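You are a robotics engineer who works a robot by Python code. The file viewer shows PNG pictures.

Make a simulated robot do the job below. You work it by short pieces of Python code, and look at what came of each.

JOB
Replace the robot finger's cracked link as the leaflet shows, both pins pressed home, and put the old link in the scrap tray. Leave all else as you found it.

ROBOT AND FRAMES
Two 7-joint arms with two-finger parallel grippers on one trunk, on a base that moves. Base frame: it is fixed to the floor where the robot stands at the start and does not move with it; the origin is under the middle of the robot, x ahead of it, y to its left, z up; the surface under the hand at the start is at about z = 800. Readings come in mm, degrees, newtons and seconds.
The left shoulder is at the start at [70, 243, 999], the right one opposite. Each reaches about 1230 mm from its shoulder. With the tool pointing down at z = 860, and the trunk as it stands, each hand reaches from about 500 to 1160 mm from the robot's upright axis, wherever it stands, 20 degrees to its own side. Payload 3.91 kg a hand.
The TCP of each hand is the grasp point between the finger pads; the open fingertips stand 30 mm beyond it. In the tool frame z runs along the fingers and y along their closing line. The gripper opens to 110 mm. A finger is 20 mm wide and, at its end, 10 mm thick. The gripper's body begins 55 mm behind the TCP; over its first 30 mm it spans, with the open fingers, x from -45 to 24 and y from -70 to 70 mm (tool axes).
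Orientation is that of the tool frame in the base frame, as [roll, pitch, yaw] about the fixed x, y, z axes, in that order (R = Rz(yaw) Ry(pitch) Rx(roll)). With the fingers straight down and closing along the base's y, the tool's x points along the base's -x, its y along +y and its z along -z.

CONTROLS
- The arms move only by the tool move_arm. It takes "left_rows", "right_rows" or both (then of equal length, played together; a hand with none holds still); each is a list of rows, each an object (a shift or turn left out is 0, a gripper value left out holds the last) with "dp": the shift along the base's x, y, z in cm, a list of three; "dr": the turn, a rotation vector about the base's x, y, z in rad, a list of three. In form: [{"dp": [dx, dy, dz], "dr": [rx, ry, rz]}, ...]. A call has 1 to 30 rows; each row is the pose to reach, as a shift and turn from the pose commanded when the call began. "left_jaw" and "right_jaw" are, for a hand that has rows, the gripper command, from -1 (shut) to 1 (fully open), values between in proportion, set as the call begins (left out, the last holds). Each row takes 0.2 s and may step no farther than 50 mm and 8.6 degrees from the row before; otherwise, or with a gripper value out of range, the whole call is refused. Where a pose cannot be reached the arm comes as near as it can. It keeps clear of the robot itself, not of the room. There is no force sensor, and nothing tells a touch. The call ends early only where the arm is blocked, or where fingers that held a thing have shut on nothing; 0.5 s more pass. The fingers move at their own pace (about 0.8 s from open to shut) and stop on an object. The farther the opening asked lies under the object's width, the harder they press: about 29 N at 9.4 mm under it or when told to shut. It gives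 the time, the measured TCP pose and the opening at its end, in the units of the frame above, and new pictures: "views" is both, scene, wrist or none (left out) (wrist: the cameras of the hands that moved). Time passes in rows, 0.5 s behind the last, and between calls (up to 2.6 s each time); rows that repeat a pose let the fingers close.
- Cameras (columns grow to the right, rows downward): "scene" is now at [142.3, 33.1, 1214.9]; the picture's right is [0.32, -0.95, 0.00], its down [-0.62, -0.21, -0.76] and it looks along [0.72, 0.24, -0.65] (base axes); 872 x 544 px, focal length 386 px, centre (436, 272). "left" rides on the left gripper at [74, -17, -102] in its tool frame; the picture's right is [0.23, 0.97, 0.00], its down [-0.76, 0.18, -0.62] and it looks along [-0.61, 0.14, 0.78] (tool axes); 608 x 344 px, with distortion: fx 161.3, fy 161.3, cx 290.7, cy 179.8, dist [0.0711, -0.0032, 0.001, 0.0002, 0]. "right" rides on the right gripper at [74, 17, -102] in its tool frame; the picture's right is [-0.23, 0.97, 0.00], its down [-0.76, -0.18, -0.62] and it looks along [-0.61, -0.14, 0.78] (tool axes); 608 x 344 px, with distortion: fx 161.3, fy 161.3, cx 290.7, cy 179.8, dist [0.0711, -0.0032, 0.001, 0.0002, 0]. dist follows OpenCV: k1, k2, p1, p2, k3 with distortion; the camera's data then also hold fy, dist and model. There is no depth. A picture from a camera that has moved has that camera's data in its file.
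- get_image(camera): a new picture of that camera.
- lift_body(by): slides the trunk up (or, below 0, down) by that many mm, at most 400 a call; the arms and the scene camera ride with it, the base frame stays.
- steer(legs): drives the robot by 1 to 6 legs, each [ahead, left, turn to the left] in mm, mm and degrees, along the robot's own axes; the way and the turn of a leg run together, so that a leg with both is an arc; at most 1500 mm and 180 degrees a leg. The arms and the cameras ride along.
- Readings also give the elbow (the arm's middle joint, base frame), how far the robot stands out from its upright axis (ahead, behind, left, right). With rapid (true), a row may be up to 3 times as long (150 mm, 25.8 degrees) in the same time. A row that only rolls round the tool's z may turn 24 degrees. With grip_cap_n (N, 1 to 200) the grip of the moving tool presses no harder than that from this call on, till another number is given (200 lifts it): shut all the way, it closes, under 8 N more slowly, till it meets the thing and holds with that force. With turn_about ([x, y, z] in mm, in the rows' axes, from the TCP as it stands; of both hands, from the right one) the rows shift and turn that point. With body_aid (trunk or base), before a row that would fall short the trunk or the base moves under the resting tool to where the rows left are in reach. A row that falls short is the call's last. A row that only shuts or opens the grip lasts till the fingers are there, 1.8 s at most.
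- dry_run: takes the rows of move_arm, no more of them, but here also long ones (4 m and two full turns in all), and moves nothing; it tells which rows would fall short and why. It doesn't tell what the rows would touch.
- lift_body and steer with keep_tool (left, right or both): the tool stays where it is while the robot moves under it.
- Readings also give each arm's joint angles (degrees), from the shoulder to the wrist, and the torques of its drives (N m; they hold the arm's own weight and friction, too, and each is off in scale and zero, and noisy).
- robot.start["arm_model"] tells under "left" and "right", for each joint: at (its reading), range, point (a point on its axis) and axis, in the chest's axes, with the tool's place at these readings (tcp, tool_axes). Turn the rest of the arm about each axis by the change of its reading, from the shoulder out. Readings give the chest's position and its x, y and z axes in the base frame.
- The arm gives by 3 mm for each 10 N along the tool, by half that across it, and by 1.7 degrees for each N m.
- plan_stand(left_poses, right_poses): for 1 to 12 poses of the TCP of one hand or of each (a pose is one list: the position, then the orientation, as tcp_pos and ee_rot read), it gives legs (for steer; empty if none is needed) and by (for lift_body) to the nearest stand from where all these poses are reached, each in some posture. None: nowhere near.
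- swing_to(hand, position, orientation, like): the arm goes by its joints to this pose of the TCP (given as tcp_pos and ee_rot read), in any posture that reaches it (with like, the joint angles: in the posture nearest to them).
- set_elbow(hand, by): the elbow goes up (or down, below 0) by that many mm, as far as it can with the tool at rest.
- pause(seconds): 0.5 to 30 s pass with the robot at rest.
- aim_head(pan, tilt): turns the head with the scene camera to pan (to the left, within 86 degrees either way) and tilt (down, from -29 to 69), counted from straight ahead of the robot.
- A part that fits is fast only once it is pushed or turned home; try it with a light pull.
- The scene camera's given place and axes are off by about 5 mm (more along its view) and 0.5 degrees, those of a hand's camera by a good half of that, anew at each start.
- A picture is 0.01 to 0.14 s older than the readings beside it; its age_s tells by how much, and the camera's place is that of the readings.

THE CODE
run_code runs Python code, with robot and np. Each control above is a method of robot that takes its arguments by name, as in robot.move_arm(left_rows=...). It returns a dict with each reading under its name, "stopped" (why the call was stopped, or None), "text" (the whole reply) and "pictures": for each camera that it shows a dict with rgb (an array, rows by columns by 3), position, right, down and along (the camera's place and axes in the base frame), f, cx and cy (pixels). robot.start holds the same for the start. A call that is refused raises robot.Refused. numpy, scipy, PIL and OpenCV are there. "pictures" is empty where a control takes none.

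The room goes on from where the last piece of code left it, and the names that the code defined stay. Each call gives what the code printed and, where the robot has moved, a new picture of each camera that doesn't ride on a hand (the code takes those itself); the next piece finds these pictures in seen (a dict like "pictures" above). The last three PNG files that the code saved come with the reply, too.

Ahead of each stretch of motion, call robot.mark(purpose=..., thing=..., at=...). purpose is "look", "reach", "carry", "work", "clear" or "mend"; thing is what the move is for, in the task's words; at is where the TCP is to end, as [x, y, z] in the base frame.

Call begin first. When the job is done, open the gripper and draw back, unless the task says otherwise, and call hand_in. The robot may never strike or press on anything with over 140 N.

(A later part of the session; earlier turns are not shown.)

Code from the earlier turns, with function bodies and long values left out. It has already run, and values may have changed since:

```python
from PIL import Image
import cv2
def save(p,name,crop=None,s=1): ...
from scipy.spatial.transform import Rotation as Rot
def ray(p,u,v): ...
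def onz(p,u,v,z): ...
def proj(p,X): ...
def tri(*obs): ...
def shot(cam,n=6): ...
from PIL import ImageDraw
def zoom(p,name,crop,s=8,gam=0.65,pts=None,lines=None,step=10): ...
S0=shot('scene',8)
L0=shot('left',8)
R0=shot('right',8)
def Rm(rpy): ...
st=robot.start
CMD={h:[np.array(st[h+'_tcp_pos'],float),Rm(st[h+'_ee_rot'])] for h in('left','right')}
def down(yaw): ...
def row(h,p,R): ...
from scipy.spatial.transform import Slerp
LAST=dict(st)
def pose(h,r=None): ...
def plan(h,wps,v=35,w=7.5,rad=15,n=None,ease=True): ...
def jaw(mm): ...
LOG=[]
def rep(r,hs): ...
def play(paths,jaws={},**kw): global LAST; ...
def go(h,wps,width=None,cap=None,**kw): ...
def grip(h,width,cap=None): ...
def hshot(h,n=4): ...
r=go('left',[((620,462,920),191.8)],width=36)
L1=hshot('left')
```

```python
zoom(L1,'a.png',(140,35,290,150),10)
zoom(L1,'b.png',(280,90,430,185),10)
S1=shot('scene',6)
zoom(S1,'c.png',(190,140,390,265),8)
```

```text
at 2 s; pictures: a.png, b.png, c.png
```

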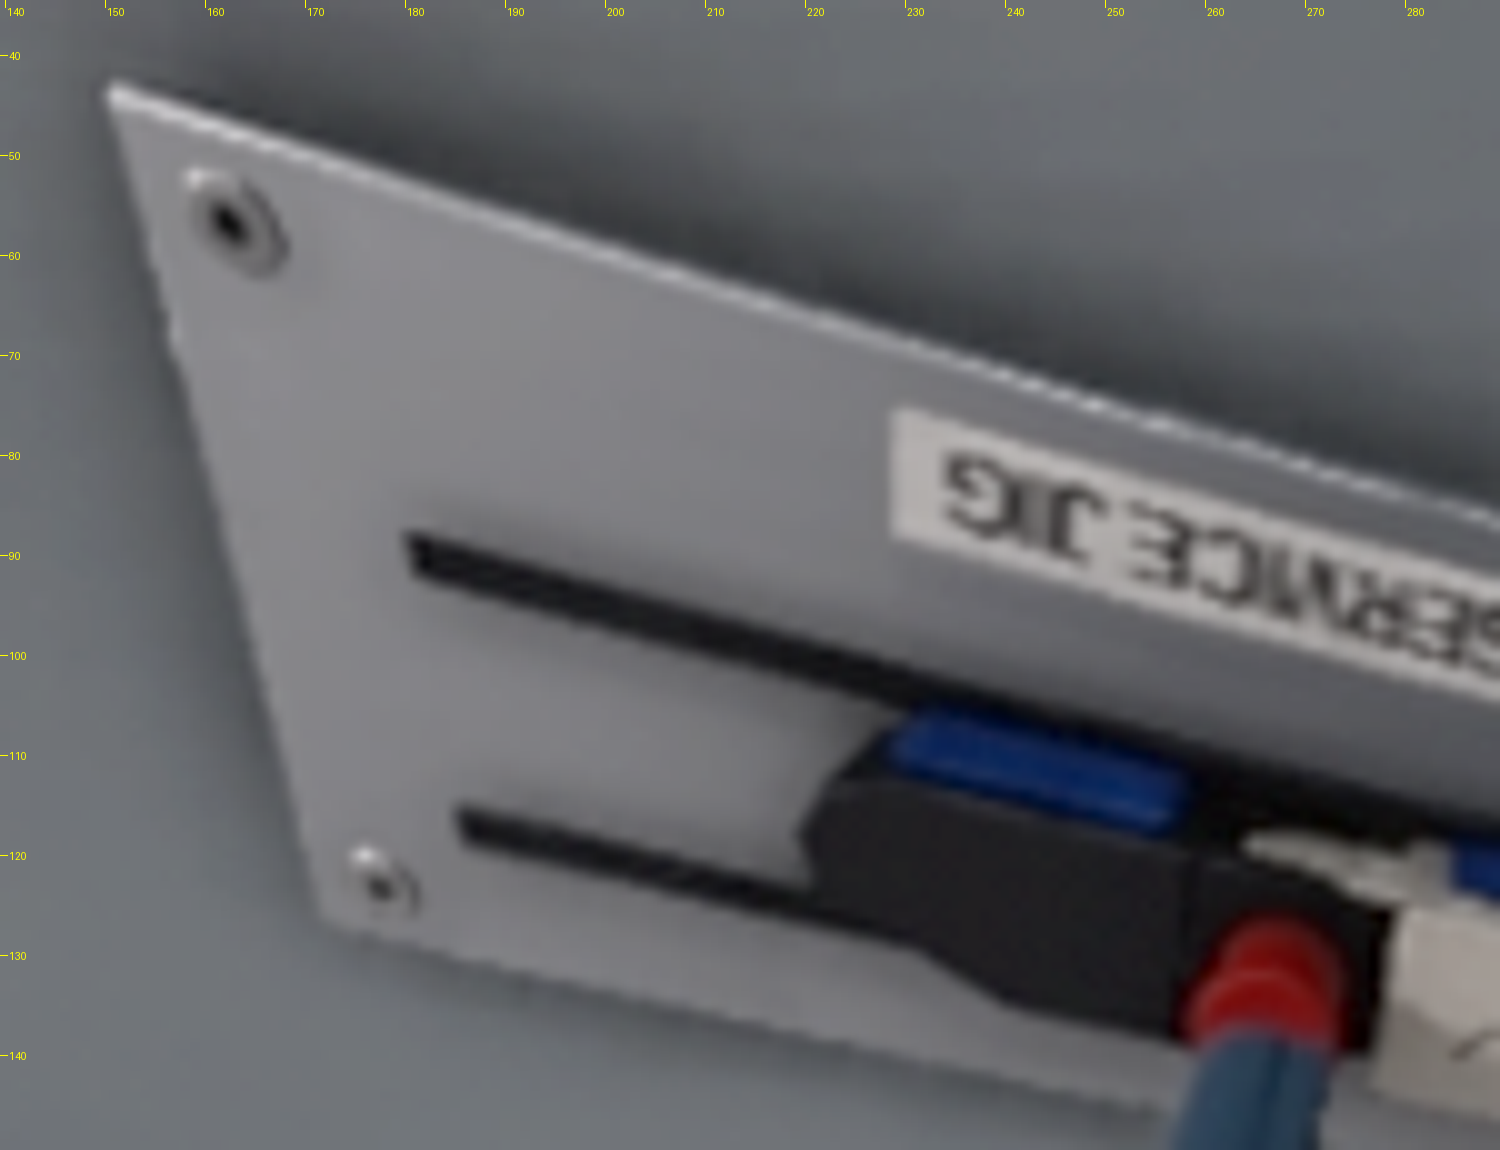

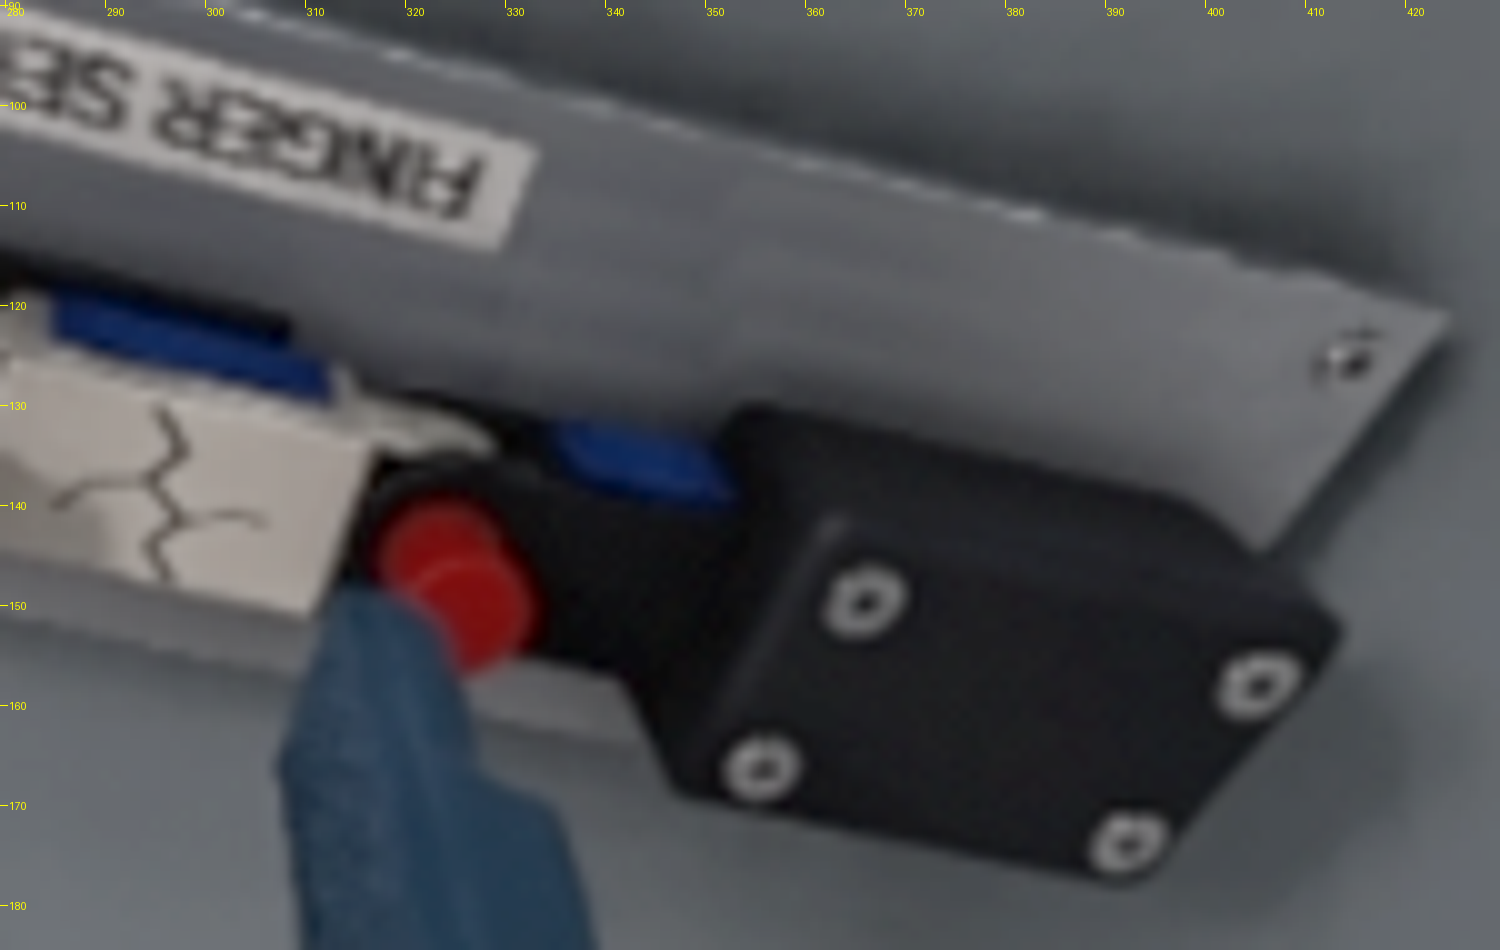

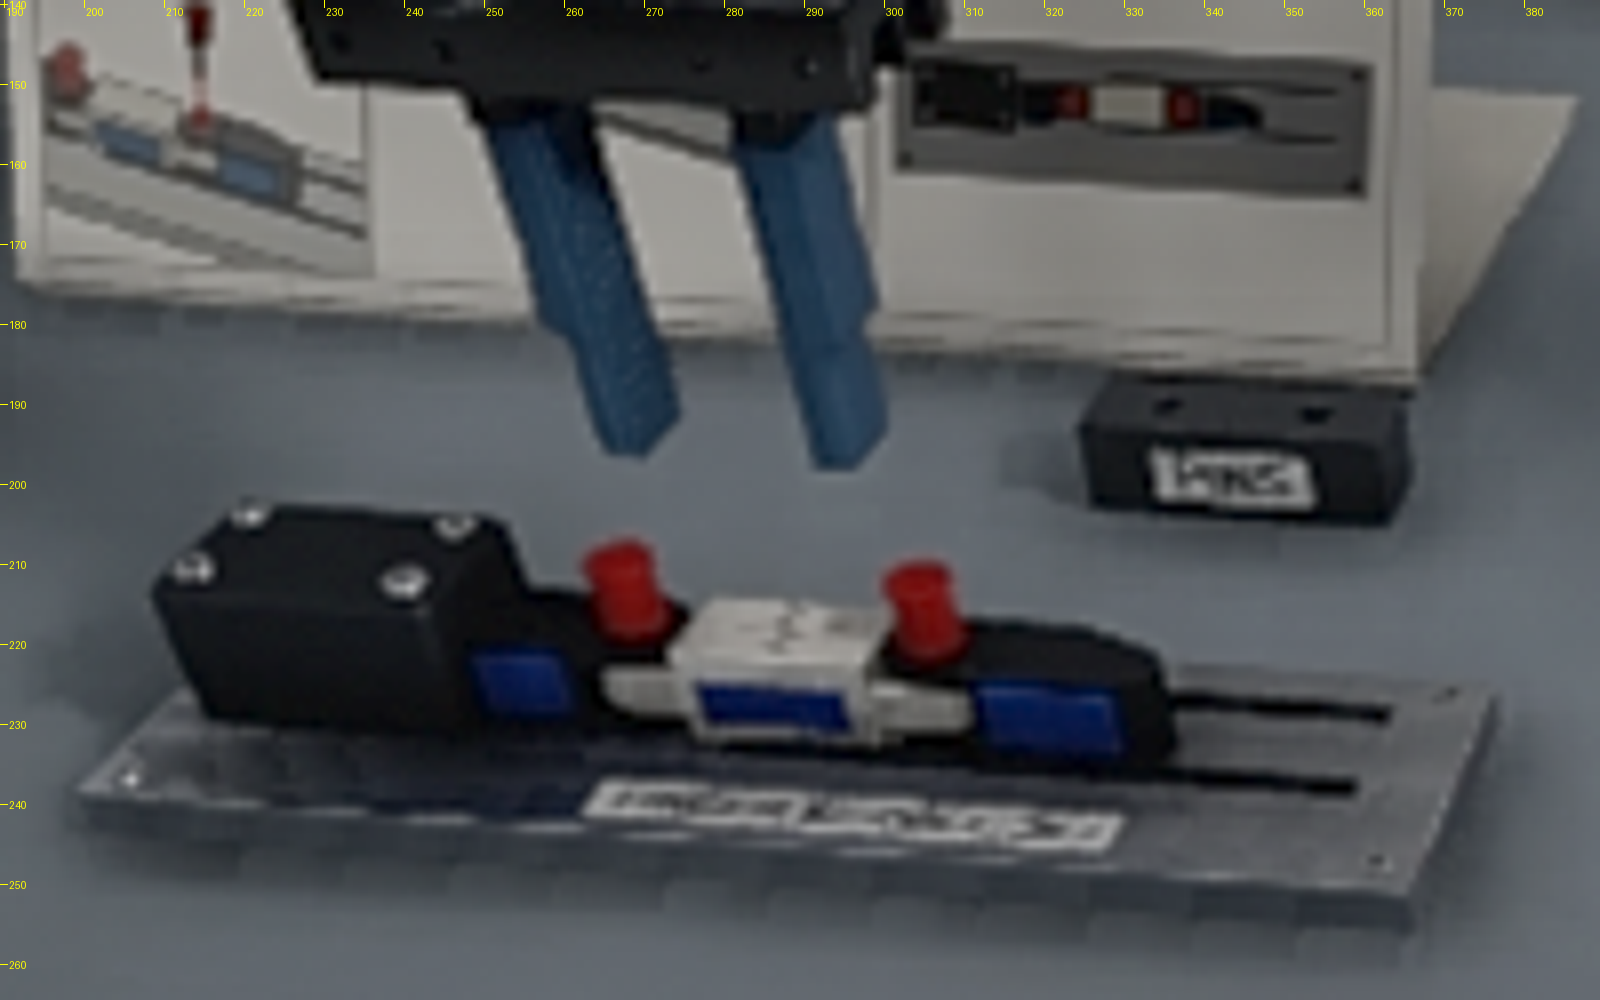

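```python
from scipy.optimize import least_squares
PAR={} # name:[value,prior,sigma]
def par(n,v,s): PAR[n]=[v,v,s]
for n,v,s in [('jx',614.5,20),('jy',510,20),('ja',11.8,3),('s0',-110,20),('s1',180,20),('sw',33,5),('sz',809,5),('b0',-85,20),('b1',-45,20),('bw',14,5),('bz',848,10),
   ('pz',849,10),('L',70,5),('p0',-118,20),('p1',188,20),('pw',40,5),('plz',808,5),('l0',0,30),('l1',120,30),('ly0',-36,10),('ly1',-23,10),('fa',9,1),('fz',29.7,.4),('fw',0.2,.3),('tz',800.5,3),
   ('k0',14,5),('kw',12,3),('kz',830,5)]: par(n,v,s)
for c,sp,sr in(('left',3,.35),('right',3,.35),('scene',6,.6)):
    for k in range(3): par(f'{c}_t{k}',0,sp); par(f'{c}_r{k}',0,sr)
for c in('hand','scene'):
    par(c+'_du',0,.4);par(c+'_dv',0,.4)
IM={};OBS=[]
def addim(n,p,cam):
    IM[n]=(p,cam)
    for k in range(3): par(f'{n}_t{k}',0,.2); par(f'{n}_r{k}',0,.05)
def val(): return {k:v[0] for k,v in PAR.items()}
def J(a,b,z,V=None):
    V=V or val(); t=np.radians(V['ja']); return np.array([V['jx']+a*np.sin(t)+b*np.cos(t),V['jy']-a*np.cos(t)+b*np.sin(t),z])
def toJ(X,V=None):
    V=V or val(); t=np.radians(V['ja']); dx,dy=X[0]-V['jx'],X[1]-V['jy']; return np.array([dx*np.sin(t)-dy*np.cos(t),dx*np.cos(t)+dy*np.sin(t),X[2]])
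def cal(p,cam,V=None,n=None):
    V=V or val(); A=np.c_[p['right'],p['down'],p['along']]
    t=np.array([V[f'{cam}_t{k}']+(V[f'{n}_t{k}'] if n else 0) for k in range(3)]); r=np.radians([V[f'{cam}_r{k}']+(V[f'{n}_r{k}'] if n else 0) for k in range(3)])
    B=A@cv2.Rodrigues(r)[0]; q=dict(p); q['position']=p['position']+A@t; q['right'],q['down'],q['along']=B.T
    c='scene' if cam=='scene' else 'hand'; q['cx']=p['cx']+V[c+'_du']; q['cy']=p['cy']+V[c+'_dv']; return q
def C(n): return cal(IM[n][0],IM[n][1],None,n)
PT={'snr':lambda V:J(V['s1'],-V['sw'],V['sz'],V),'sfr':lambda V:J(V['s1'],V['sw'],V['sz'],V),'snl':lambda V:J(V['s0'],-V['sw'],V['sz'],V),'sfl':lambda V:J(V['s0'],V['sw'],V['sz'],V),
'bnr':lambda V:J(V['b1'],-V['bw'],V['bz'],V),'bfr':lambda V:J(V['b1'],V['bw'],V['bz'],V),'bnl':lambda V:J(V['b0'],-V['bw'],V['bz'],V),'bfl':lambda V:J(V['b0'],V['bw'],V['bz'],V),
'pnr':lambda V:J(V['p1'],-V['pw'],V['plz'],V),'pfr':lambda V:J(V['p1'],V['pw'],V['plz'],V),'pnl':lambda V:J(V['p0'],-V['pw'],V['plz'],V),'pfl':lambda V:J(V['p0'],V['pw'],V['plz'],V),
'lnr':lambda V:J(V['l1'],V['ly0'],V['plz']+.3,V),'lfr':lambda V:J(V['l1'],V['ly1'],V['plz']+.3,V),'lnl':lambda V:J(V['l0'],V['ly0'],V['plz']+.3,V),'lfl':lambda V:J(V['l0'],V['ly1'],V['plz']+.3,V),
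'A':lambda V:J(0,0,V['pz'],V),'B':lambda V:J(V['L'],0,V['pz'],V),
'knl':lambda V:J(V['k0'],-V['kw'],V['kz'],V),'kfl':lambda V:J(V['k0'],V['kw'],V['kz'],V),'knr':lambda V:J(V['L']-V['k0'],-V['kw'],V['kz'],V),'kfr':lambda V:J(V['L']-V['k0'],V['kw'],V['kz'],V)}
def free(n,X,z=None):
    for k in range(2 if z else 3): par(f'{n}_{k}',X[k],30)
    PT[n]=lambda V:np.array([V[n+'_0'],V[n+'_1'],V[z] if z else V[n+'_2']])
def ob(im,s=.4,**kw):
    for k,uv in kw.items(): OBS.append((im,k,np.array(uv,float),s))
FG={'fpp':(1,1),'fmp':(-1,1),'fpm':(1,-1),'fmm':(-1,-1)}
def resid(V):
    cams={n:cal(p,c,V,n) for n,(p,c) in IM.items()}; out=[]
    for im,k,uv,s in OBS:
        p,c=IM[im]
        if k in FG:
            a,b=FG[k]; X=p['tcp']+p['R'].apply([a*V['fa'],b*(p['w']/2+V['fw']),V['fz']]); q=cams[im] if c=='scene' else cal(p,c,V)
        else: X=PT[k](V); q=cams[im]
        out.append((proj(q,X)[0]-uv)/s)
    return np.array(out)
def solve(show=1.5):
    ks=list(PAR); x0=np.array([PAR[k][0] for k in ks],float); pr=np.array([PAR[k][1] for k in ks]); sg=np.array([PAR[k][2] for k in ks])
    f=lambda y:np.r_[resid(dict(zip(ks,pr+y*sg))).ravel(),y]
    r=least_squares(f,(x0-pr)/sg,max_nfev=12); sd=np.sqrt(np.diag(np.linalg.inv(r.jac.T@r.jac)))*sg
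    for k,x in zip(ks,pr+r.x*sg): PAR[k][0]=x
    print('cost',2*r.cost,'n',2*len(OBS)); print(', '.join(f'{k}={PAR[k][0]:.2f}±{s:.2f}' for k,s in zip(ks,sd) if k.split('_')[0] not in IM))
    for o,e in zip(OBS,resid(val())):
        if np.abs(e).max()>show: print(o[0],o[1],e*o[3])
L0['w']=110.2;R0['w']=110; S1['tcp'],S1['R'],S1['w']=L1['tcp'],L1['R'],L1['w']
for n,p,c in(('L0',L0,'left'),('L1',L1,'left'),('R0',R0,'right'),('S0',S0,'scene'),('S1',S1,'scene')): addim(n,p,c)
free('mfl',[692,251],'tz');free('mfr',[721,117],'tz');free('nh',[682,144,816]);free('cr1',[620,476],'kz');free('cr2',[625,478],'kz')
ob('L0',.5,A=(145.8,144.7),B=(95.5,141.8),pnr=(2,95.3),pnl=(222.5,109.5),pfr=(55,146.5),pfl=(232.7,153.3),snr=(15,101.7),sfr=(57.3,143),snl=(218.3,114.7),bnr=(172.5,138.5),bfr=(178.7,151.7),fpp=(351.7,156.5),fmp=(342.7,172.3),fpm=(227.5,130),fmm=(227.5,148),cr1=(124.2,138.8),cr2=(130.7,141.7))
ob('L1',.25,snr=(162.2,56.6),sfr=(177.3,123.1),snl=(414.6,125.6),bnr=(366,149.6),bfr=(355.7,166.3),bnl=(405.4,158),bfl=(392.3,173.8),cr1=(294.8,137.7),cr2=(297.3,141.8))
ob('L1',.5,pnr=(150,43),pfr=(171.3,126.8),pnl=(424.7,121),lnr=(228.8,75),lfr=(228.6,88),lnl=(333.5,104.3),lfl=(329.3,114.5),A=(325.8,150.8),B=(265.7,137.7),knl=(316.8,134.5),kfl=(310.3,151),knr=(279,125.7),kfr=(276.6,143.5),fpp=(313.2,148.3),fmp=(307,166))
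ob('S0',.5,A=(267.7,209.8),B=(305,212.2),pnr=(366.5,251.3),pnl=(199.5,238.7),pfr=(377.3,225.8),snr=(362.3,247.5),sfr=(371.5,227.2),snl=(205.8,235.8),bnr=(241,212.3),bfr=(247,205.5),bnl=(214.6,210.3),bfl=(221.3,203.7),mfl=(419.3,233.6),mfr=(493.3,238.7),nh=(474.8,239.7))
ob('S1',.5,A=(266.8,209.3),B=(304.1,211.8),pnr=(365.5,250.7),pnl=(198.8,238.2),pfr=(376.7,225.3),snr=(361.5,247),sfr=(370.8,226.2),bnr=(240,212),bfr=(246.2,205),bnl=(213.6,210.3),bfl=(220.6,203.7))
ob('S1',.7,fpp=(270,196.7),fmp=(274.5,191.7),fpm=(291,198))
ob('L1',.5,mfl=(96,102))
ob('R0',.5,mfl=(465,16),mfr=(353,75.6),nh=(380,36.2),fpm=(227.7,153.3),fmm=(236.7,170),fpp=(355,126),fmp=(354,144))
solve()
print(J(0,0,0),J(val()['L'],0,0))
```

```text
cost 612.8144064256962 n 156
jx=618.77±0.50, jy=506.33±0.48, ja=10.56±0.11, s0=-112.35±0.57, s1=181.88±0.55, sw=34.64±0.17, sz=809.34±0.79, b0=-93.27±0.49, b1=-44.16±0.40, bw=11.71±0.14, bz=852.81±0.75, pz=852.78±0.77, L=69.67±0.53, p0=-119.67±0.57, p1=190.46±0.59, pw=41.99±0.23, plz=809.07±0.79, l0=-1.47±0.58, l1=119.49±0.55, ly0=-37.43±0.38, ly1=-25.23±0.41, fa=8.94±0.16, fz=29.62±0.39, fw=0.33±0.22, tz=799.86±1.04, k0=13.00±0.39, kw=11.00±0.31, kz=840.26±0.82, left_t0=-1.80±0.44, left_r0=-2.00±0.19, left_t1=-5.15±0.62, left_r1=-0.56±0.09, left_t2=2.31±0.77, left_r2=0.19±0.09, right_t0=1.80±0.79, right_r0=-0.15±0.27, right_t1=2.57±0.78, right_r1=-0.84±0.25, right_t2=5.76±0.81, right_r2=-0.26±0.15, scene_t0=-3.43±2.94, scene_r0=1.18±0.30, scene_t1=10.20±3.62, scene_r1=0.93±0.24, scene_t2=-5.45±2.24, scene_r2=0.66±0.11, hand_du=-0.84±0.36, hand_dv=-0.67±0.37, scene_du=-0.09±0.40, scene_dv=-0.02±0.40, mfl_0=704.49±0.94, mfl_1=247.00±0.85, mfr_0=732.39±1.16, mfr_1=110.06±0.95, nh_0=693.12±1.01, nh_1=138.21±0.97, nh_2=817.97±1.55, cr1_0=625.43±0.58, cr1_1=470.06±0.44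, cr2_0=629.15±0.59, cr2_1=475.51±0.45
L0 A [-1.87 -1.65]
L0 B [-1.98 -1.33]
L0 pnl [1.1  2.31]
L0 pfr [2.99 0.16]
L0 pfl [0.87 1.09]
L0 sfr [2.32 0.35]
L0 snl [1.96 1.36]
L0 bnr [-2.15 -0.67]
L0 bfr [-1.81 -0.89]
L0 fmp [ 0.95 -1.16]
L0 fmm [0.22 1.12]
L0 cr2 [-1.42 -0.81]
L1 snr [-0.48 -0.14]
L1 sfr [0.49 1.3 ]
L1 snl [-0.72  1.75]
L1 bnr [ 0.55 -0.4 ]
L1 bfr [ 0.25 -0.76]
L1 bfl [-0.05 -0.69]
L1 cr2 [0.22 0.41]
L1 pnr [-1.29  0.04]
L1 pfr [0.25 1.19]
L1 pnl [-1.05  1.87]
L1 A [ 0.04 -0.83]
L1 B [ 0.18 -1.43]
L1 kfl [ 0.65 -0.81]
L1 knr [ 1.19 -0.81]
L1 kfr [-0.11 -1.07]
L1 fpp [-0.98  0.62]
L1 fmp [-0.52 -1.1 ]
S0 A [-0.88  0.3 ]
S0 B [-1.08  0.44]
S0 pnl [ 0.86 -0.23]
S0 snr [0.48 0.82]
S0 sfr [ 1.02 -0.17]
S1 A [-0.89  0.39]
S1 B [-1.04  0.39]
S1 snr [0.57 0.86]
S1 sfr [1.06 0.33]
R0 fmm [-0.09 -0.95]
R0 fmp [0.56 1.66]
[618.77 506.33   0.  ] [631.54 437.84   0.  ]
at 2 s; pictures: none, as the robot has not moved
```

```python
par('pc',-7,10)
for nm,a,b in(('nr','1',-1),('fr','1',1),('nl','0',-1),('fl','0',1)):
    PT['s'+nm]=lambda V,a=a,b=b:J(V['s'+a],V['pc']+b*V['sw'],V['sz'],V)
    PT['p'+nm]=lambda V,a=a,b=b:J(V['p'+a],V['pc']+b*V['pw'],V['plz'],V)
solve()
print(J(0,0,0),J(val()['L'],0,0))
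```

```text
cost 105.31975670841759 n 156
jx=618.33±0.49, jy=506.20±0.48, ja=11.52±0.12, s0=-109.58±0.57, s1=181.30±0.55, sw=33.04±0.18, sz=811.99±0.80, b0=-94.55±0.50, b1=-44.84±0.41, bw=11.87±0.14, bz=850.64±0.76, pz=851.53±0.78, L=70.33±0.54, p0=-118.07±0.57, p1=190.16±0.59, pw=40.48±0.23, plz=810.86±0.79, l0=-0.77±0.57, l1=119.88±0.55, ly0=-41.40±0.41, ly1=-29.32±0.44, fa=8.89±0.16, fz=29.77±0.39, fw=0.53±0.22, tz=801.67±1.05, k0=12.98±0.40, kw=11.23±0.31, kz=838.21±0.84, left_t0=-1.52±0.44, left_r0=-0.09±0.21, left_t1=0.59±0.68, left_r1=-0.28±0.09, left_t2=2.13±0.77, left_r2=-0.13±0.09, right_t0=1.63±0.80, right_r0=0.12±0.27, right_t1=3.96±0.79, right_r1=-0.47±0.25, right_t2=5.39±0.82, right_r2=-0.26±0.15, scene_t0=3.72±2.95, scene_r0=0.44±0.31, scene_t1=0.40±3.66, scene_r1=0.30±0.24, scene_t2=-2.38±2.26, scene_r2=0.22±0.11, hand_du=0.13±0.36, hand_dv=0.09±0.38, scene_du=-0.03±0.40, scene_dv=0.01±0.40, mfl_0=701.72±0.92, mfl_1=247.41±0.85, mfr_0=730.27±1.15, mfr_1=111.04±0.94, nh_0=691.27±1.00, nh_1=138.77±0.97, nh_2=819.96±1.56, cr1_0=623.75±0.57, cr1_1=469.13±0.44, cr2_0=627.36±0.58, cr2_1=474.61±0.45, pc=-6.56±0.28
L0 pnl [-0.17  1.01]
L0 fmp [ 0.84 -0.54]
L0 cr1 [ 1.28 -0.5 ]
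L1 fpp [-0.93  0.74]
L1 fmp [-0.41 -0.82]
R0 fmm [-0.14 -0.93]
R0 fmp [0.48 1.64]
[618.33 506.2    0.  ] [632.37 437.29   0.  ]
at 2 s; pictures: none, as the robot has not moved
```

```python
robot.mark(purpose='reach',thing='pin of the fingertip',at=[632.4,437.3,870])
r=go('left',[((632.8,437.8,888),191.5)])
L2=hshot('left'); addim('L2',L2,'left')
def circ(c,r,n=40): 
    t=np.linspace(0,2*np.pi,n); return np.array(c)+r*np.c_[np.cos(t),np.sin(t),0*t]
V=val(); pts=[PT[k](V) for k in PT]
zoom(C('L2'),'a.png',(135,25,285,150),10,pts=pts)
zoom(C('L2'),'b.png',(240,70,390,190),10,pts=pts)
zoom(C('L2'),'c.png',(340,100,490,210),10,pts=pts)
for k in PT: print(k,proj(C('L2'),PT[k](V))[0],end='; ')
```

```text
left t 4.3 tcp [630.7 438.8 890.6] err [-2.1  1.   2.6] rot err [-0.1  -0.02  0.1 ] w 35.8 stop None
   q [-46.5, 108.5, 50.1, 119.3, 101.6, -85.4, 54.3] tau [23.74, 20.02, 14.57, -0.24, 0.46, -0.05, 0.06] chest [7.8, 3.5, 997.0]
snr [176.43  59.18]; sfr [190.42 132.02]; snl [459.65 131.76]; sfl [414.92 178.17]; bnr [406.05 160.82]; bfr [391.08 179.01]; bnl [452.32 169.94]; bfl [433.36 187.1 ]; pnr [162.61  43.89]; pfr [183.45 135.86]; pnl [472.78 126.16]; pfl [416.25 182.82]; lnr [249.6   78.54]; lfr [248.95  92.91]; lnl [366.14 109.09]; lfl [360.18 120.72]; A [357.94 162.76]; B [290.74 148.92]; knl [347.4  144.38]; kfl [338.39 162.42]; knr [305.97 135.33]; kfr [300.09 154.62]; mfl [101.69 110.55]; mfr [-113.18   62.74]; nh [-149.33   23.68]; cr1 [321.74 147.5 ]; cr2 [324.36 152.21];
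at 4 s; pictures: scene, a.png, b.png, c.png
```

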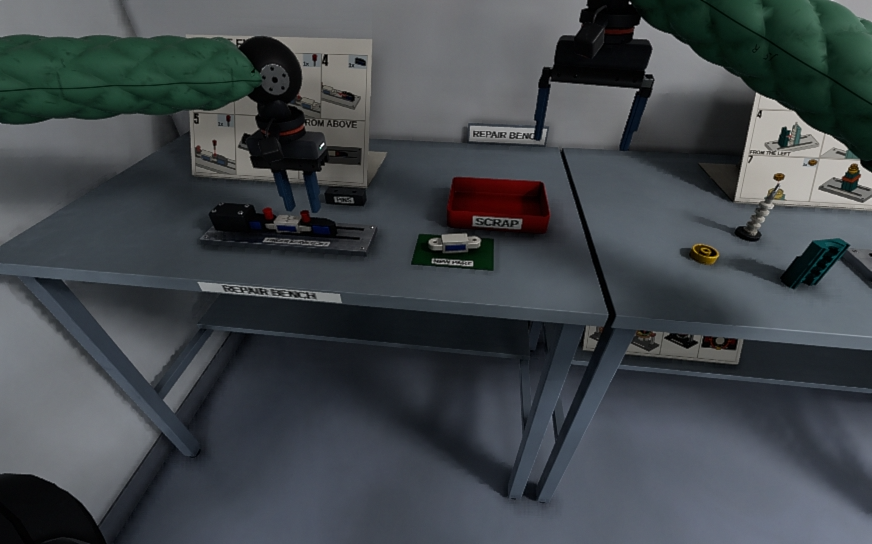

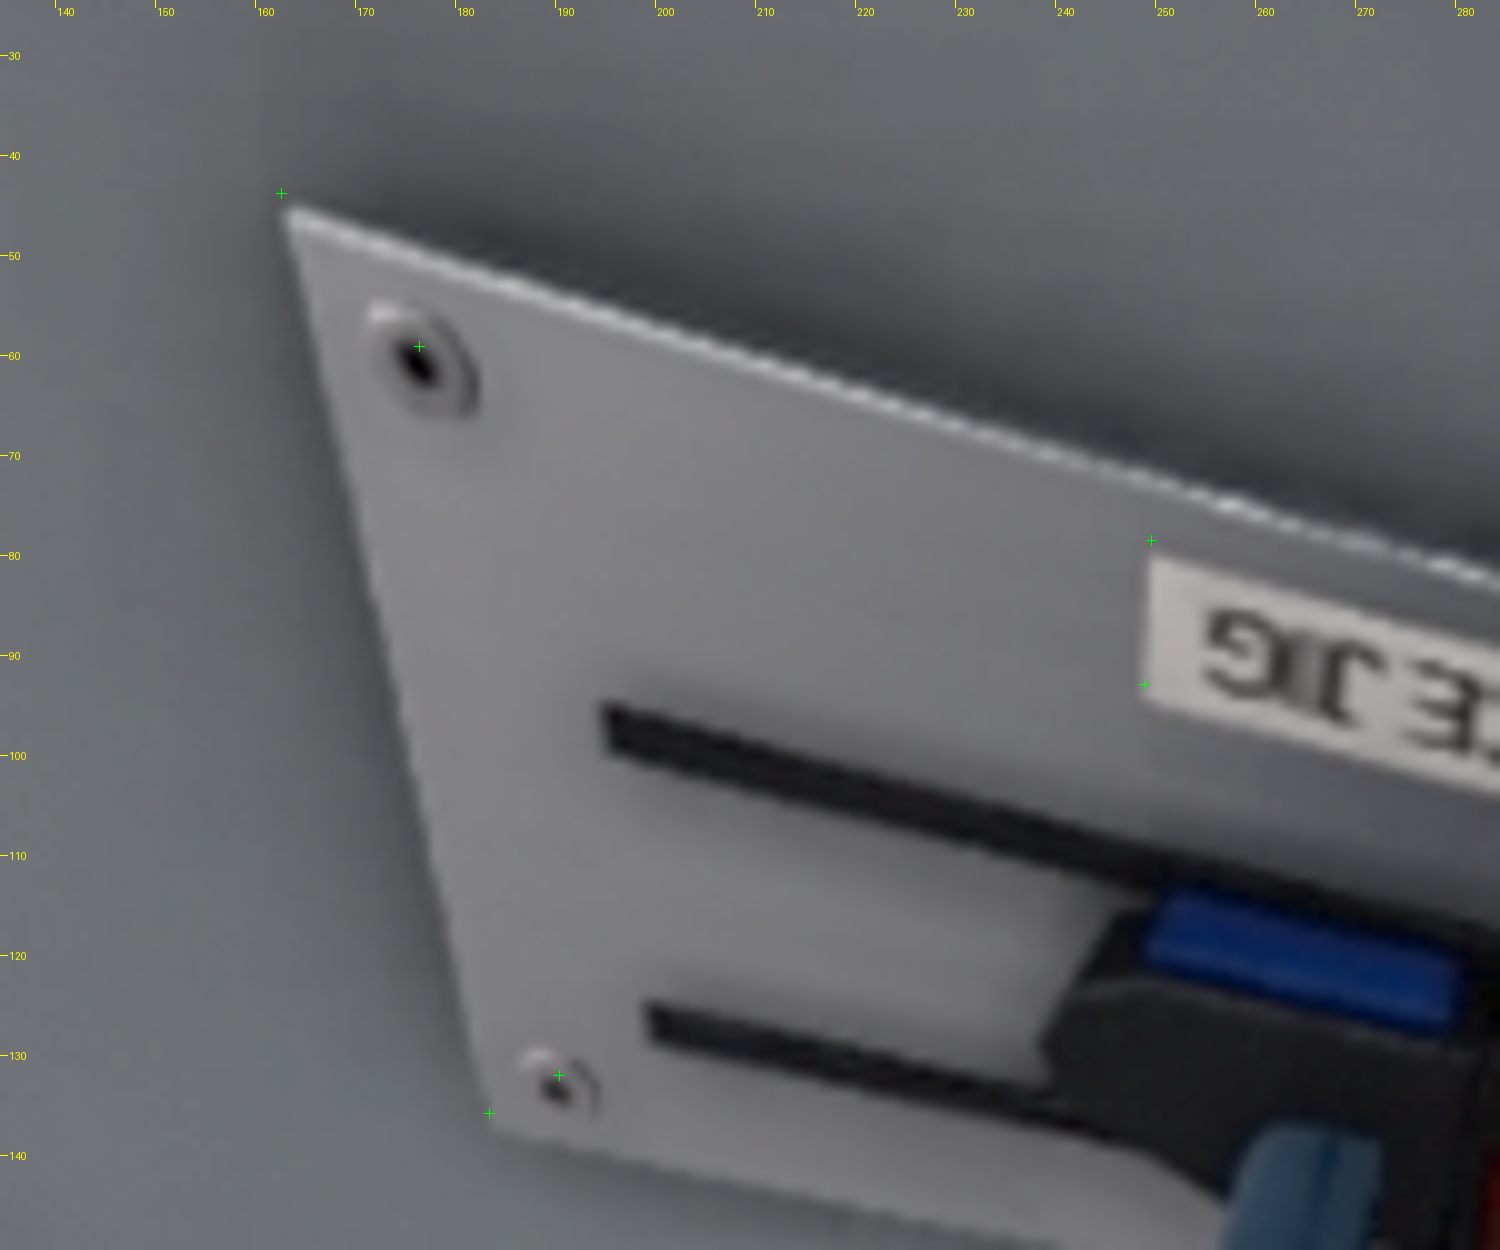

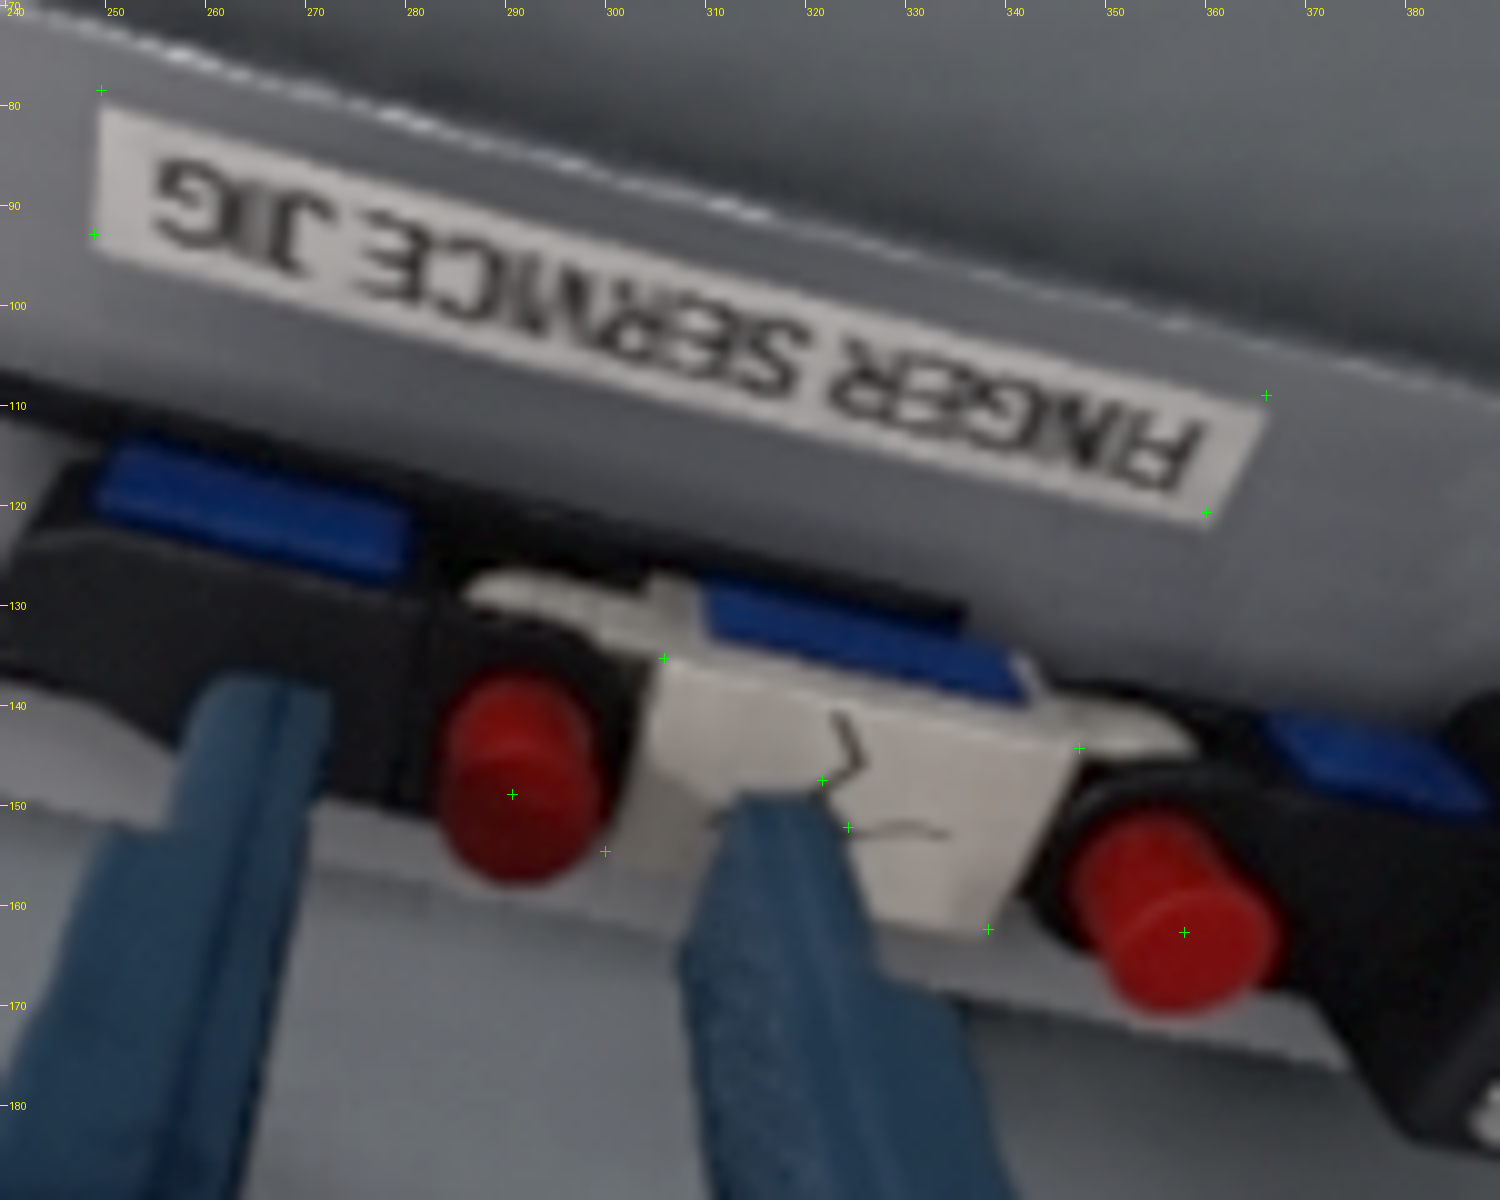

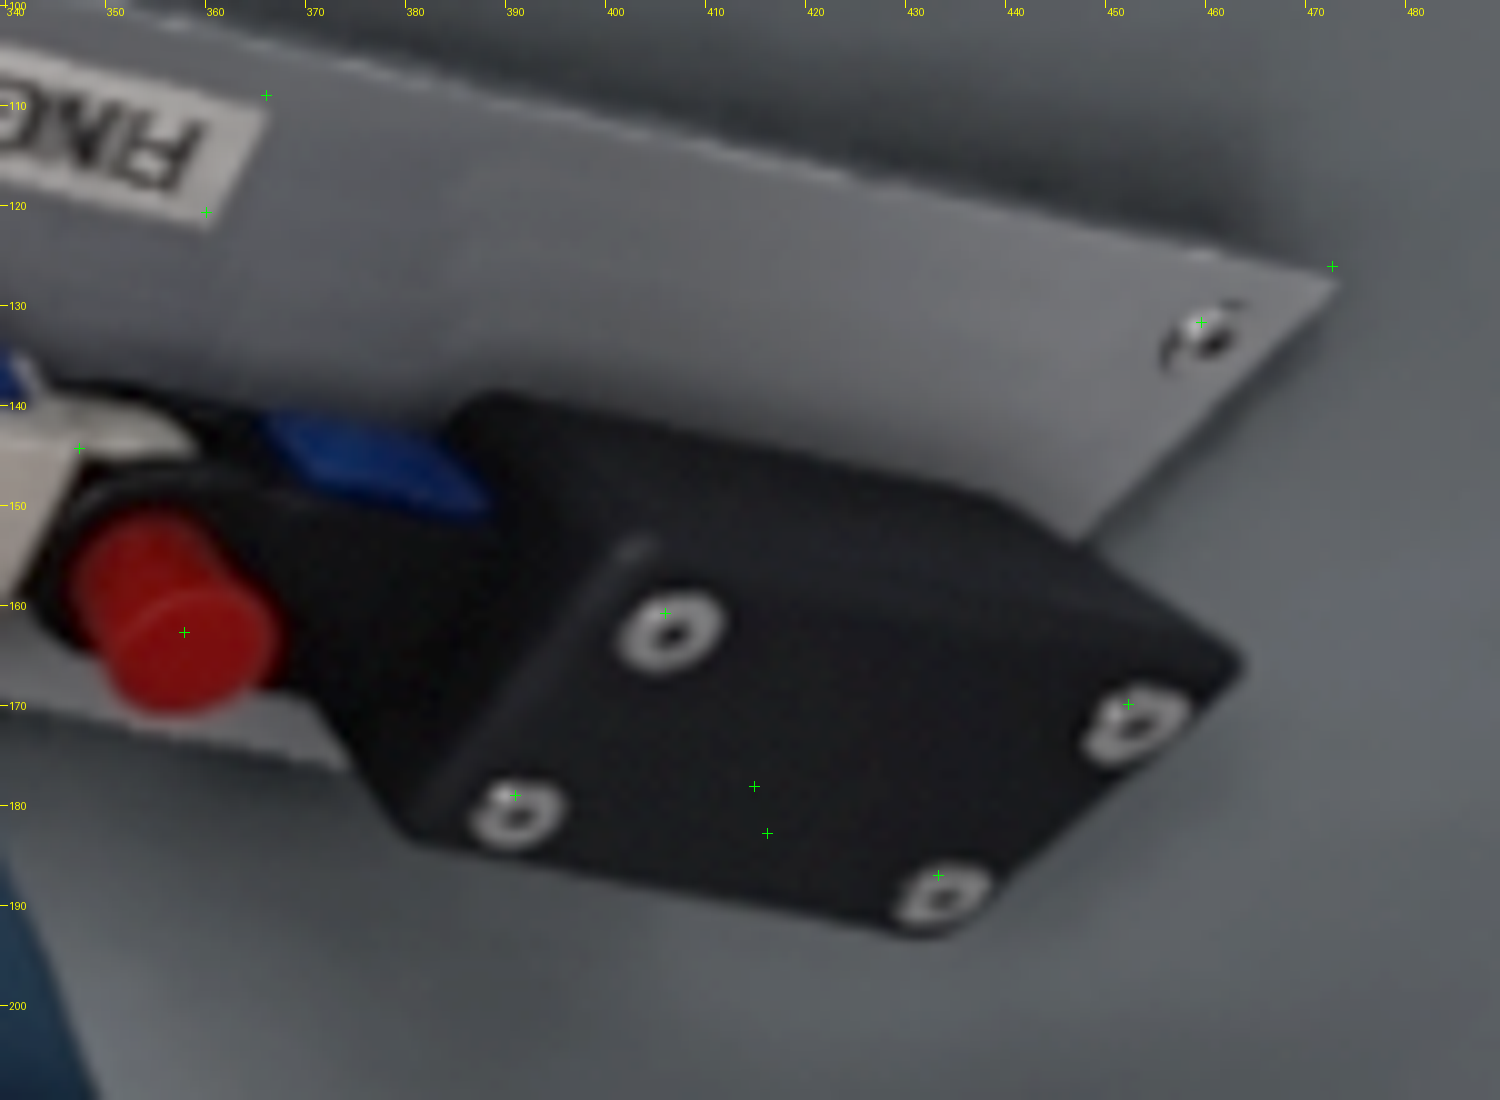

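```python
MOUNT={}
for h,P in(('left',L0),('right',R0)):
    A=np.c_[P['right'],P['down'],P['along']]
    MOUNT[h]=(P['R'].inv().apply(P['position']-P['tcp']),P['R'].inv()*Rot.from_matrix(A)); print(h,MOUNT[h][0],MOUNT[h][1].as_matrix().round(4).tolist())
def tcp_of(p,h):
    R=Rot.from_matrix(np.c_[p['right'],p['down'],p['along']])*MOUNT[h][1].inv(); return p['position']-R.apply(MOUNT[h][0]),R
for P in(L1,L2):
    t,R=tcp_of(P,'left'); print(t,R.as_euler('xyz',degrees=True),P['tcp'],P['R'].as_euler('xyz',degrees=True))
g=robot.get_image(camera='left'); print(g.keys()); t,R=tcp_of(g['pictures']['left'],'left'); print(t,R.as_euler('xyz',degrees=True))
L2b=hshot('left')
a=cv2.cvtColor(L2['rgb'],cv2.COLOR_RGB2GRAY).astype(np.float32)[40:130,150:480]; b=cv2.cvtColor(L2b['rgb'],cv2.COLOR_RGB2GRAY).astype(np.float32)[40:130,150:480]
print(cv2.phaseCorrelate(a,b))
ob('L2',.25,snr=(176.2,60.8),sfr=(190.1,133.4),snl=(460.7,133.6),bnr=(406.8,162.9),bfr=(391.4,181.1),bnl=(453.3,172.1),bfl=(433.9,189.1))
ob('L2',.5,pnr=(162.7,44.7),pfr=(183.4,137),pnl=(473.6,127.8),lnr=(249.5,79.8),lfr=(248.7,94.2),lnl=(366.6,110.7),lfl=(360.6,122.5),A=(358.6,164.7),B=(291.4,150.8),knl=(347.6,145.5),kfl=(338,163.7),knr=(305.6,136),kfr=(300,155.8))
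solve()
print(J(0,0,0),J(val()['L'],0,0))
for n in IM: print(n,[round(PAR[f'{n}_{a}{k}'][0],2) for a in 'tr' for k in range(3)])
```

```text
left [  73.2   -15.08 -102.57] [[0.2281, -0.7619, -0.6062], [0.9736, 0.1774, 0.1433], [-0.0017, -0.6229, 0.7823]]
right [  73.2    17.52 -102.23] [[-0.2262, -0.7622, -0.6065], [0.9741, -0.1771, -0.1408], [-0.0001, -0.6227, 0.7825]]
[618.24 461.4  919.33] [ 179.89   -0.26 -168.14] [619.3 461.1 919.1] [ 179.9   -0.3 -168.1]
[630.9  436.84 891.64] [-179.97    0.01 -168.57] [630.7 438.8 890.6] [-179.9    0.  -168.4]
dict_keys(['stopped', 'text', 'taken', 'pictures'])
[630.9  436.84 891.64] [-179.97    0.01 -168.57]
((0.007590089582208748, 0.004775709649813109), 0.9830161950617661)
cost 147.90417984760774 n 196
jx=618.98±0.44, jy=506.38±0.41, ja=11.54±0.11, s0=-109.46±0.51, s1=181.17±0.49, sw=33.07±0.14, sz=812.58±0.77, b0=-94.37±0.41, b1=-44.82±0.33, bw=11.92±0.09, bz=851.21±0.74, pz=852.07±0.76, L=70.15±0.44, p0=-117.90±0.51, p1=190.07±0.52, pw=40.62±0.20, plz=811.21±0.77, l0=-0.89±0.42, l1=119.92±0.43, ly0=-41.31±0.30, ly1=-29.16±0.31, fa=8.88±0.16, fz=29.76±0.39, fw=0.42±0.22, tz=802.12±1.03, k0=12.85±0.29, kw=11.39±0.21, kz=838.16±0.79, left_t0=-1.51±0.41, left_r0=-0.17±0.18, left_t1=-0.04±0.61, left_r1=-0.33±0.08, left_t2=2.66±0.75, left_r2=-0.25±0.09, right_t0=1.26±0.78, right_r0=0.05±0.26, right_t1=3.49±0.78, right_r1=-0.41±0.25, right_t2=5.59±0.81, right_r2=-0.16±0.14, scene_t0=3.18±2.88, scene_r0=0.58±0.30, scene_t1=1.20±3.61, scene_r1=0.34±0.24, scene_t2=-1.80±2.23, scene_r2=0.22±0.11, hand_du=-0.05±0.34, hand_dv=-0.23±0.37, scene_du=-0.03±0.40, scene_dv=0.02±0.40, mfl_0=702.55±0.88, mfl_1=247.76±0.78, mfr_0=730.99±1.12, mfr_1=111.38±0.90, nh_0=691.91±0.98, nh_1=139.03±0.94, nh_2=820.44±1.54, cr1_0=624.51±0.52, cr1_1=469.42±0.41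, cr2_0=628.14±0.53, cr2_1=474.92±0.42, pc=-6.42±0.23
L0 pnl [-0.29  1.01]
L0 pfr [ 0.8  -0.32]
L0 fmp [ 0.92 -0.38]
L0 cr1 [ 1.51 -0.57]
L1 fpp [-0.95  0.82]
L1 fmp [-0.47 -0.75]
R0 fmm [-0.13 -0.9 ]
R0 fmp [0.44 1.55]
[618.98 506.38   0.  ] [633.01 437.65   0.  ]
L0 [np.float64(-0.1), np.float64(-0.05), np.float64(-0.05), np.float64(0.03), np.float64(-0.06), np.float64(0.04)]
L1 [np.float64(0.07), np.float64(0.62), np.float64(-0.17), np.float64(-0.12), np.float64(0.06), np.float64(0.01)]
R0 [np.float64(-0.07), np.float64(-0.05), np.float64(0.01), np.float64(0.01), np.float64(-0.02), np.float64(-0.03)]
S0 [np.float64(-0.02), np.float64(-0.01), np.float64(0.01), np.float64(0.01), np.float64(-0.0), np.float64(-0.01)]
S1 [np.float64(0.02), np.float64(0.01), np.float64(-0.01), np.float64(-0.0), np.float64(0.0), np.float64(0.01)]
L2 [np.float64(0.02), np.float64(-0.5), np.float64(0.27), np.float64(0.08), np.float64(-0.01), np.float64(-0.05)]
at 4 s; pictures: none, as the robot has not moved
```

```python
MOUNT['left']=(np.array([74,-17,-102.]),MOUNT['left'][1]); MOUNT['right']=(np.array([74,17,-102.]),MOUNT['right'][1])
def fuse(p,h):
    if p.get('fused'): return p
    t,R=tcp_of(p,h); p['tcp_read']=p['tcp']; p['tcp_cam']=t
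    p['tcp']=(p['tcp']+t)/2; p['R']=Rot.concatenate([R,p['R']]).mean()
    p['position']=p['tcp']+p['R'].apply(MOUNT[h][0]); p['right'],p['down'],p['along']=(p['R']*MOUNT[h][1]).as_matrix().T; p['fused']=True; return p
def addim(n,p,cam):
    if cam!='scene': fuse(p,cam)
    IM[n]=(p,cam)
    for k in range(3): par(f'{n}_t{k}',0,.5); par(f'{n}_r{k}',0,.05)
for n,(p,c) in list(IM.items()): addim(n,p,c)
def tcp_est(n,V=None):
    V=V or val(); p,h=IM[n]; A=np.c_[p['right'],p['down'],p['along']]
    t=np.array([V[f'{n}_t{k}'] for k in range(3)]); r=np.radians([V[f'{n}_r{k}'] for k in range(3)])
    R=Rot.from_rotvec(A@r)*p['R']; return p['position']+A@t-R.apply(MOUNT[h][0]),R
OBS[:]=[o for o in OBS if not(o[0]=='L0' and o[1] in('cr1','cr2'))]
solve()
for n in('L0','L1','L2'): t,R=tcp_est(n); print(n,t,toJ(t),IM[n][0]['tcp'],IM[n][0].get('cmd',[0])[0])
def rect(q,c,ha,hb,res=.25,gray=True):
    t=np.radians(PAR['ja'][0]); e1=np.array([np.sin(t),-np.cos(t),0]); e2=np.array([np.cos(t),np.sin(t),0])
    a,b=np.meshgrid(np.arange(-ha,ha+1e-6,res),np.arange(hb,-hb-1e-6,-res))
    uv=proj(q,c+a.reshape(-1,1)*e1+b.reshape(-1,1)*e2).astype(np.float32)
    im=q['rgb'].astype(np.float32); im=im.mean(2) if gray else im
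    return cv2.remap(im,uv[:,0].reshape(a.shape),uv[:,1].reshape(a.shape),cv2.INTER_CUBIC),e1,e2
def top(q,name,a0,a1,b0,b1,z,s=10,gam=.6,circles=()):
    im,_,_=rect(q,J((a0+a1)/2,(b0+b1)/2,z),(a1-a0)/2,(b1-b0)/2,1/s,False)
    im=Image.fromarray((255*np.clip(im/255,0,1)**gam).astype(np.uint8)); d=ImageDraw.Draw(im)
    for a in range(int(np.ceil(a0/5))*5,int(a1)+1,5):
        x=(a-a0)*s; d.line([x,0,x,7],fill='yellow'); d.text((x+2,6),str(a),fill='yellow')
    for b in range(int(np.ceil(b0/5))*5,int(b1)+1,5):
        y=(b1-b)*s; d.line([0,y,7,y],fill='yellow'); d.text((9,y-5),str(b),fill='yellow')
    for a,b,r in circles: d.ellipse([(a-r-a0)*s,(b1-b-r)*s,(a+r-a0)*s,(b1-b+r)*s],outline='lime')
    if name: im.save(name)
    return im
def stack(ims,name,horiz=False):
    W=sum(i.width for i in ims) if horiz else max(i.width for i in ims); H=max(i.height for i in ims) if horiz else sum(i.height for i in ims)
    o=Image.new('RGB',(W,H));k=0
    for i in ims: o.paste(i,(k,0) if horiz else (0,k)); k+=i.width if horiz else i.height
    o.save(name)
V=val()
stack([top(C(n),None,-40,130,-25,25,V['kz'],8,circles=[(0,0,7.5),(70,0,7.5),(0,0,12),(70,0,12)]) for n in('L0','L1','L2')],'a.png')
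stack([top(C(n),None,-20,200,-30,30,V['plz'],6) for n in('L0','L1','L2')],'b.png')
for z in (828,830,832,834): print(z,[toJ(onz(C('S0'),u,v,z)) for u,v in((336,190.5),(354.5,191.5),(325,193.5),(363,195.7))])
print([toJ(onz(C('S0'),u,v,V['tz'])) for u,v in((327,203.5),(363.7,205.7),(193,177),(368,188))], toJ(onz(C('L1'),219,179,V['tz'])))
zoom(L2,'c.png',(0,0,608,344),2,step=50)
```

```text
cost 91.47261205783738 n 192
jx=619.45±0.52, jy=508.05±0.49, ja=11.71±0.12, s0=-109.45±0.53, s1=181.44±0.55, sw=33.04±0.15, sz=811.93±0.80, b0=-94.53±0.44, b1=-44.83±0.34, bw=11.94±0.10, bz=850.41±0.77, pz=851.39±0.78, L=70.26±0.45, p0=-117.81±0.53, p1=190.35±0.59, pw=40.60±0.20, plz=810.59±0.80, l0=-0.77±0.43, l1=120.13±0.46, ly0=-41.58±0.31, ly1=-29.43±0.32, fa=8.85±0.16, fz=29.74±0.39, fw=0.26±0.22, tz=801.51±1.06, k0=12.76±0.30, kw=11.40±0.21, kz=836.27±0.90, left_t0=-0.07±0.44, left_r0=-0.07±0.19, left_t1=1.46±0.63, left_r1=-0.21±0.09, left_t2=3.26±0.77, left_r2=-0.29±0.10, right_t0=1.35±0.80, right_r0=-0.03±0.27, right_t1=4.10±0.80, right_r1=-0.24±0.26, right_t2=6.07±0.82, right_r2=-0.04±0.15, scene_t0=3.97±2.95, scene_r0=0.51±0.30, scene_t1=0.06±3.63, scene_r1=0.22±0.24, scene_t2=-1.02±2.34, scene_r2=0.13±0.11, hand_du=-0.15±0.34, hand_dv=-0.02±0.37, scene_du=-0.01±0.40, scene_dv=0.03±0.40, mfl_0=703.46±0.97, mfl_1=249.28±0.88, mfr_0=731.89±1.19, mfr_1=112.49±0.98, nh_0=692.70±1.04, nh_1=140.01±1.01, nh_2=820.01±1.57, cr1_0=625.56±0.63, cr1_1=471.64±0.51, cr2_0=628.99±0.64, cr2_1=476.74±0.52, pc=-6.70±0.25
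L0 pnl [-0.14  0.82]
L1 fmp [ 0.05 -1.08]
R0 fmm [-0.12 -0.82]
R0 fmp [0.35 1.43]
L0 [513.78 724.79 999.89] [-233.68  -59.48  999.89] [513.9  725.16 999.79] 0
L1 [619.5  463.28 920.09] [ 43.85  -9.03 920.09] [618.97 462.27 919.5 ] [620. 462. 920.]
L2 [631.13 437.99 890.65] [ 70.97  -2.77 890.65] [631.   438.84 891.4 ] [632.8 437.8 888. ]
828 [array([ 82.74, 126.17, 828.  ]), array([121.93, 126.69, 828.  ]), array([ 64.4 , 111.15, 828.  ]), array([143.9 , 111.73, 828.  ])]
830 [array([ 84.23, 122.61, 830.  ]), array([123.22, 123.12, 830.  ]), array([ 65.99, 107.66, 830.  ]), array([145.08, 108.24, 830.  ])]
832 [array([ 85.73, 119.05, 832.  ]), array([124.51, 119.56, 832.  ]), array([ 67.58, 104.18, 832.  ]), array([146.26, 104.75, 832.  ])]
834 [array([ 87.22, 115.49, 834.  ]), array([125.8, 116. , 834. ]), array([ 69.16, 100.7 , 834.  ]), array([147.43, 101.27, 834.  ])]
[array([ 61.9 , 116.38, 801.51]), array([140.74, 116.98, 801.51]), array([-288.99,  195.81,  801.51]), array([130.3 , 193.25, 801.51])] [139.41 116.3  801.51]
at 4 s; pictures: a.png, b.png, c.png
```

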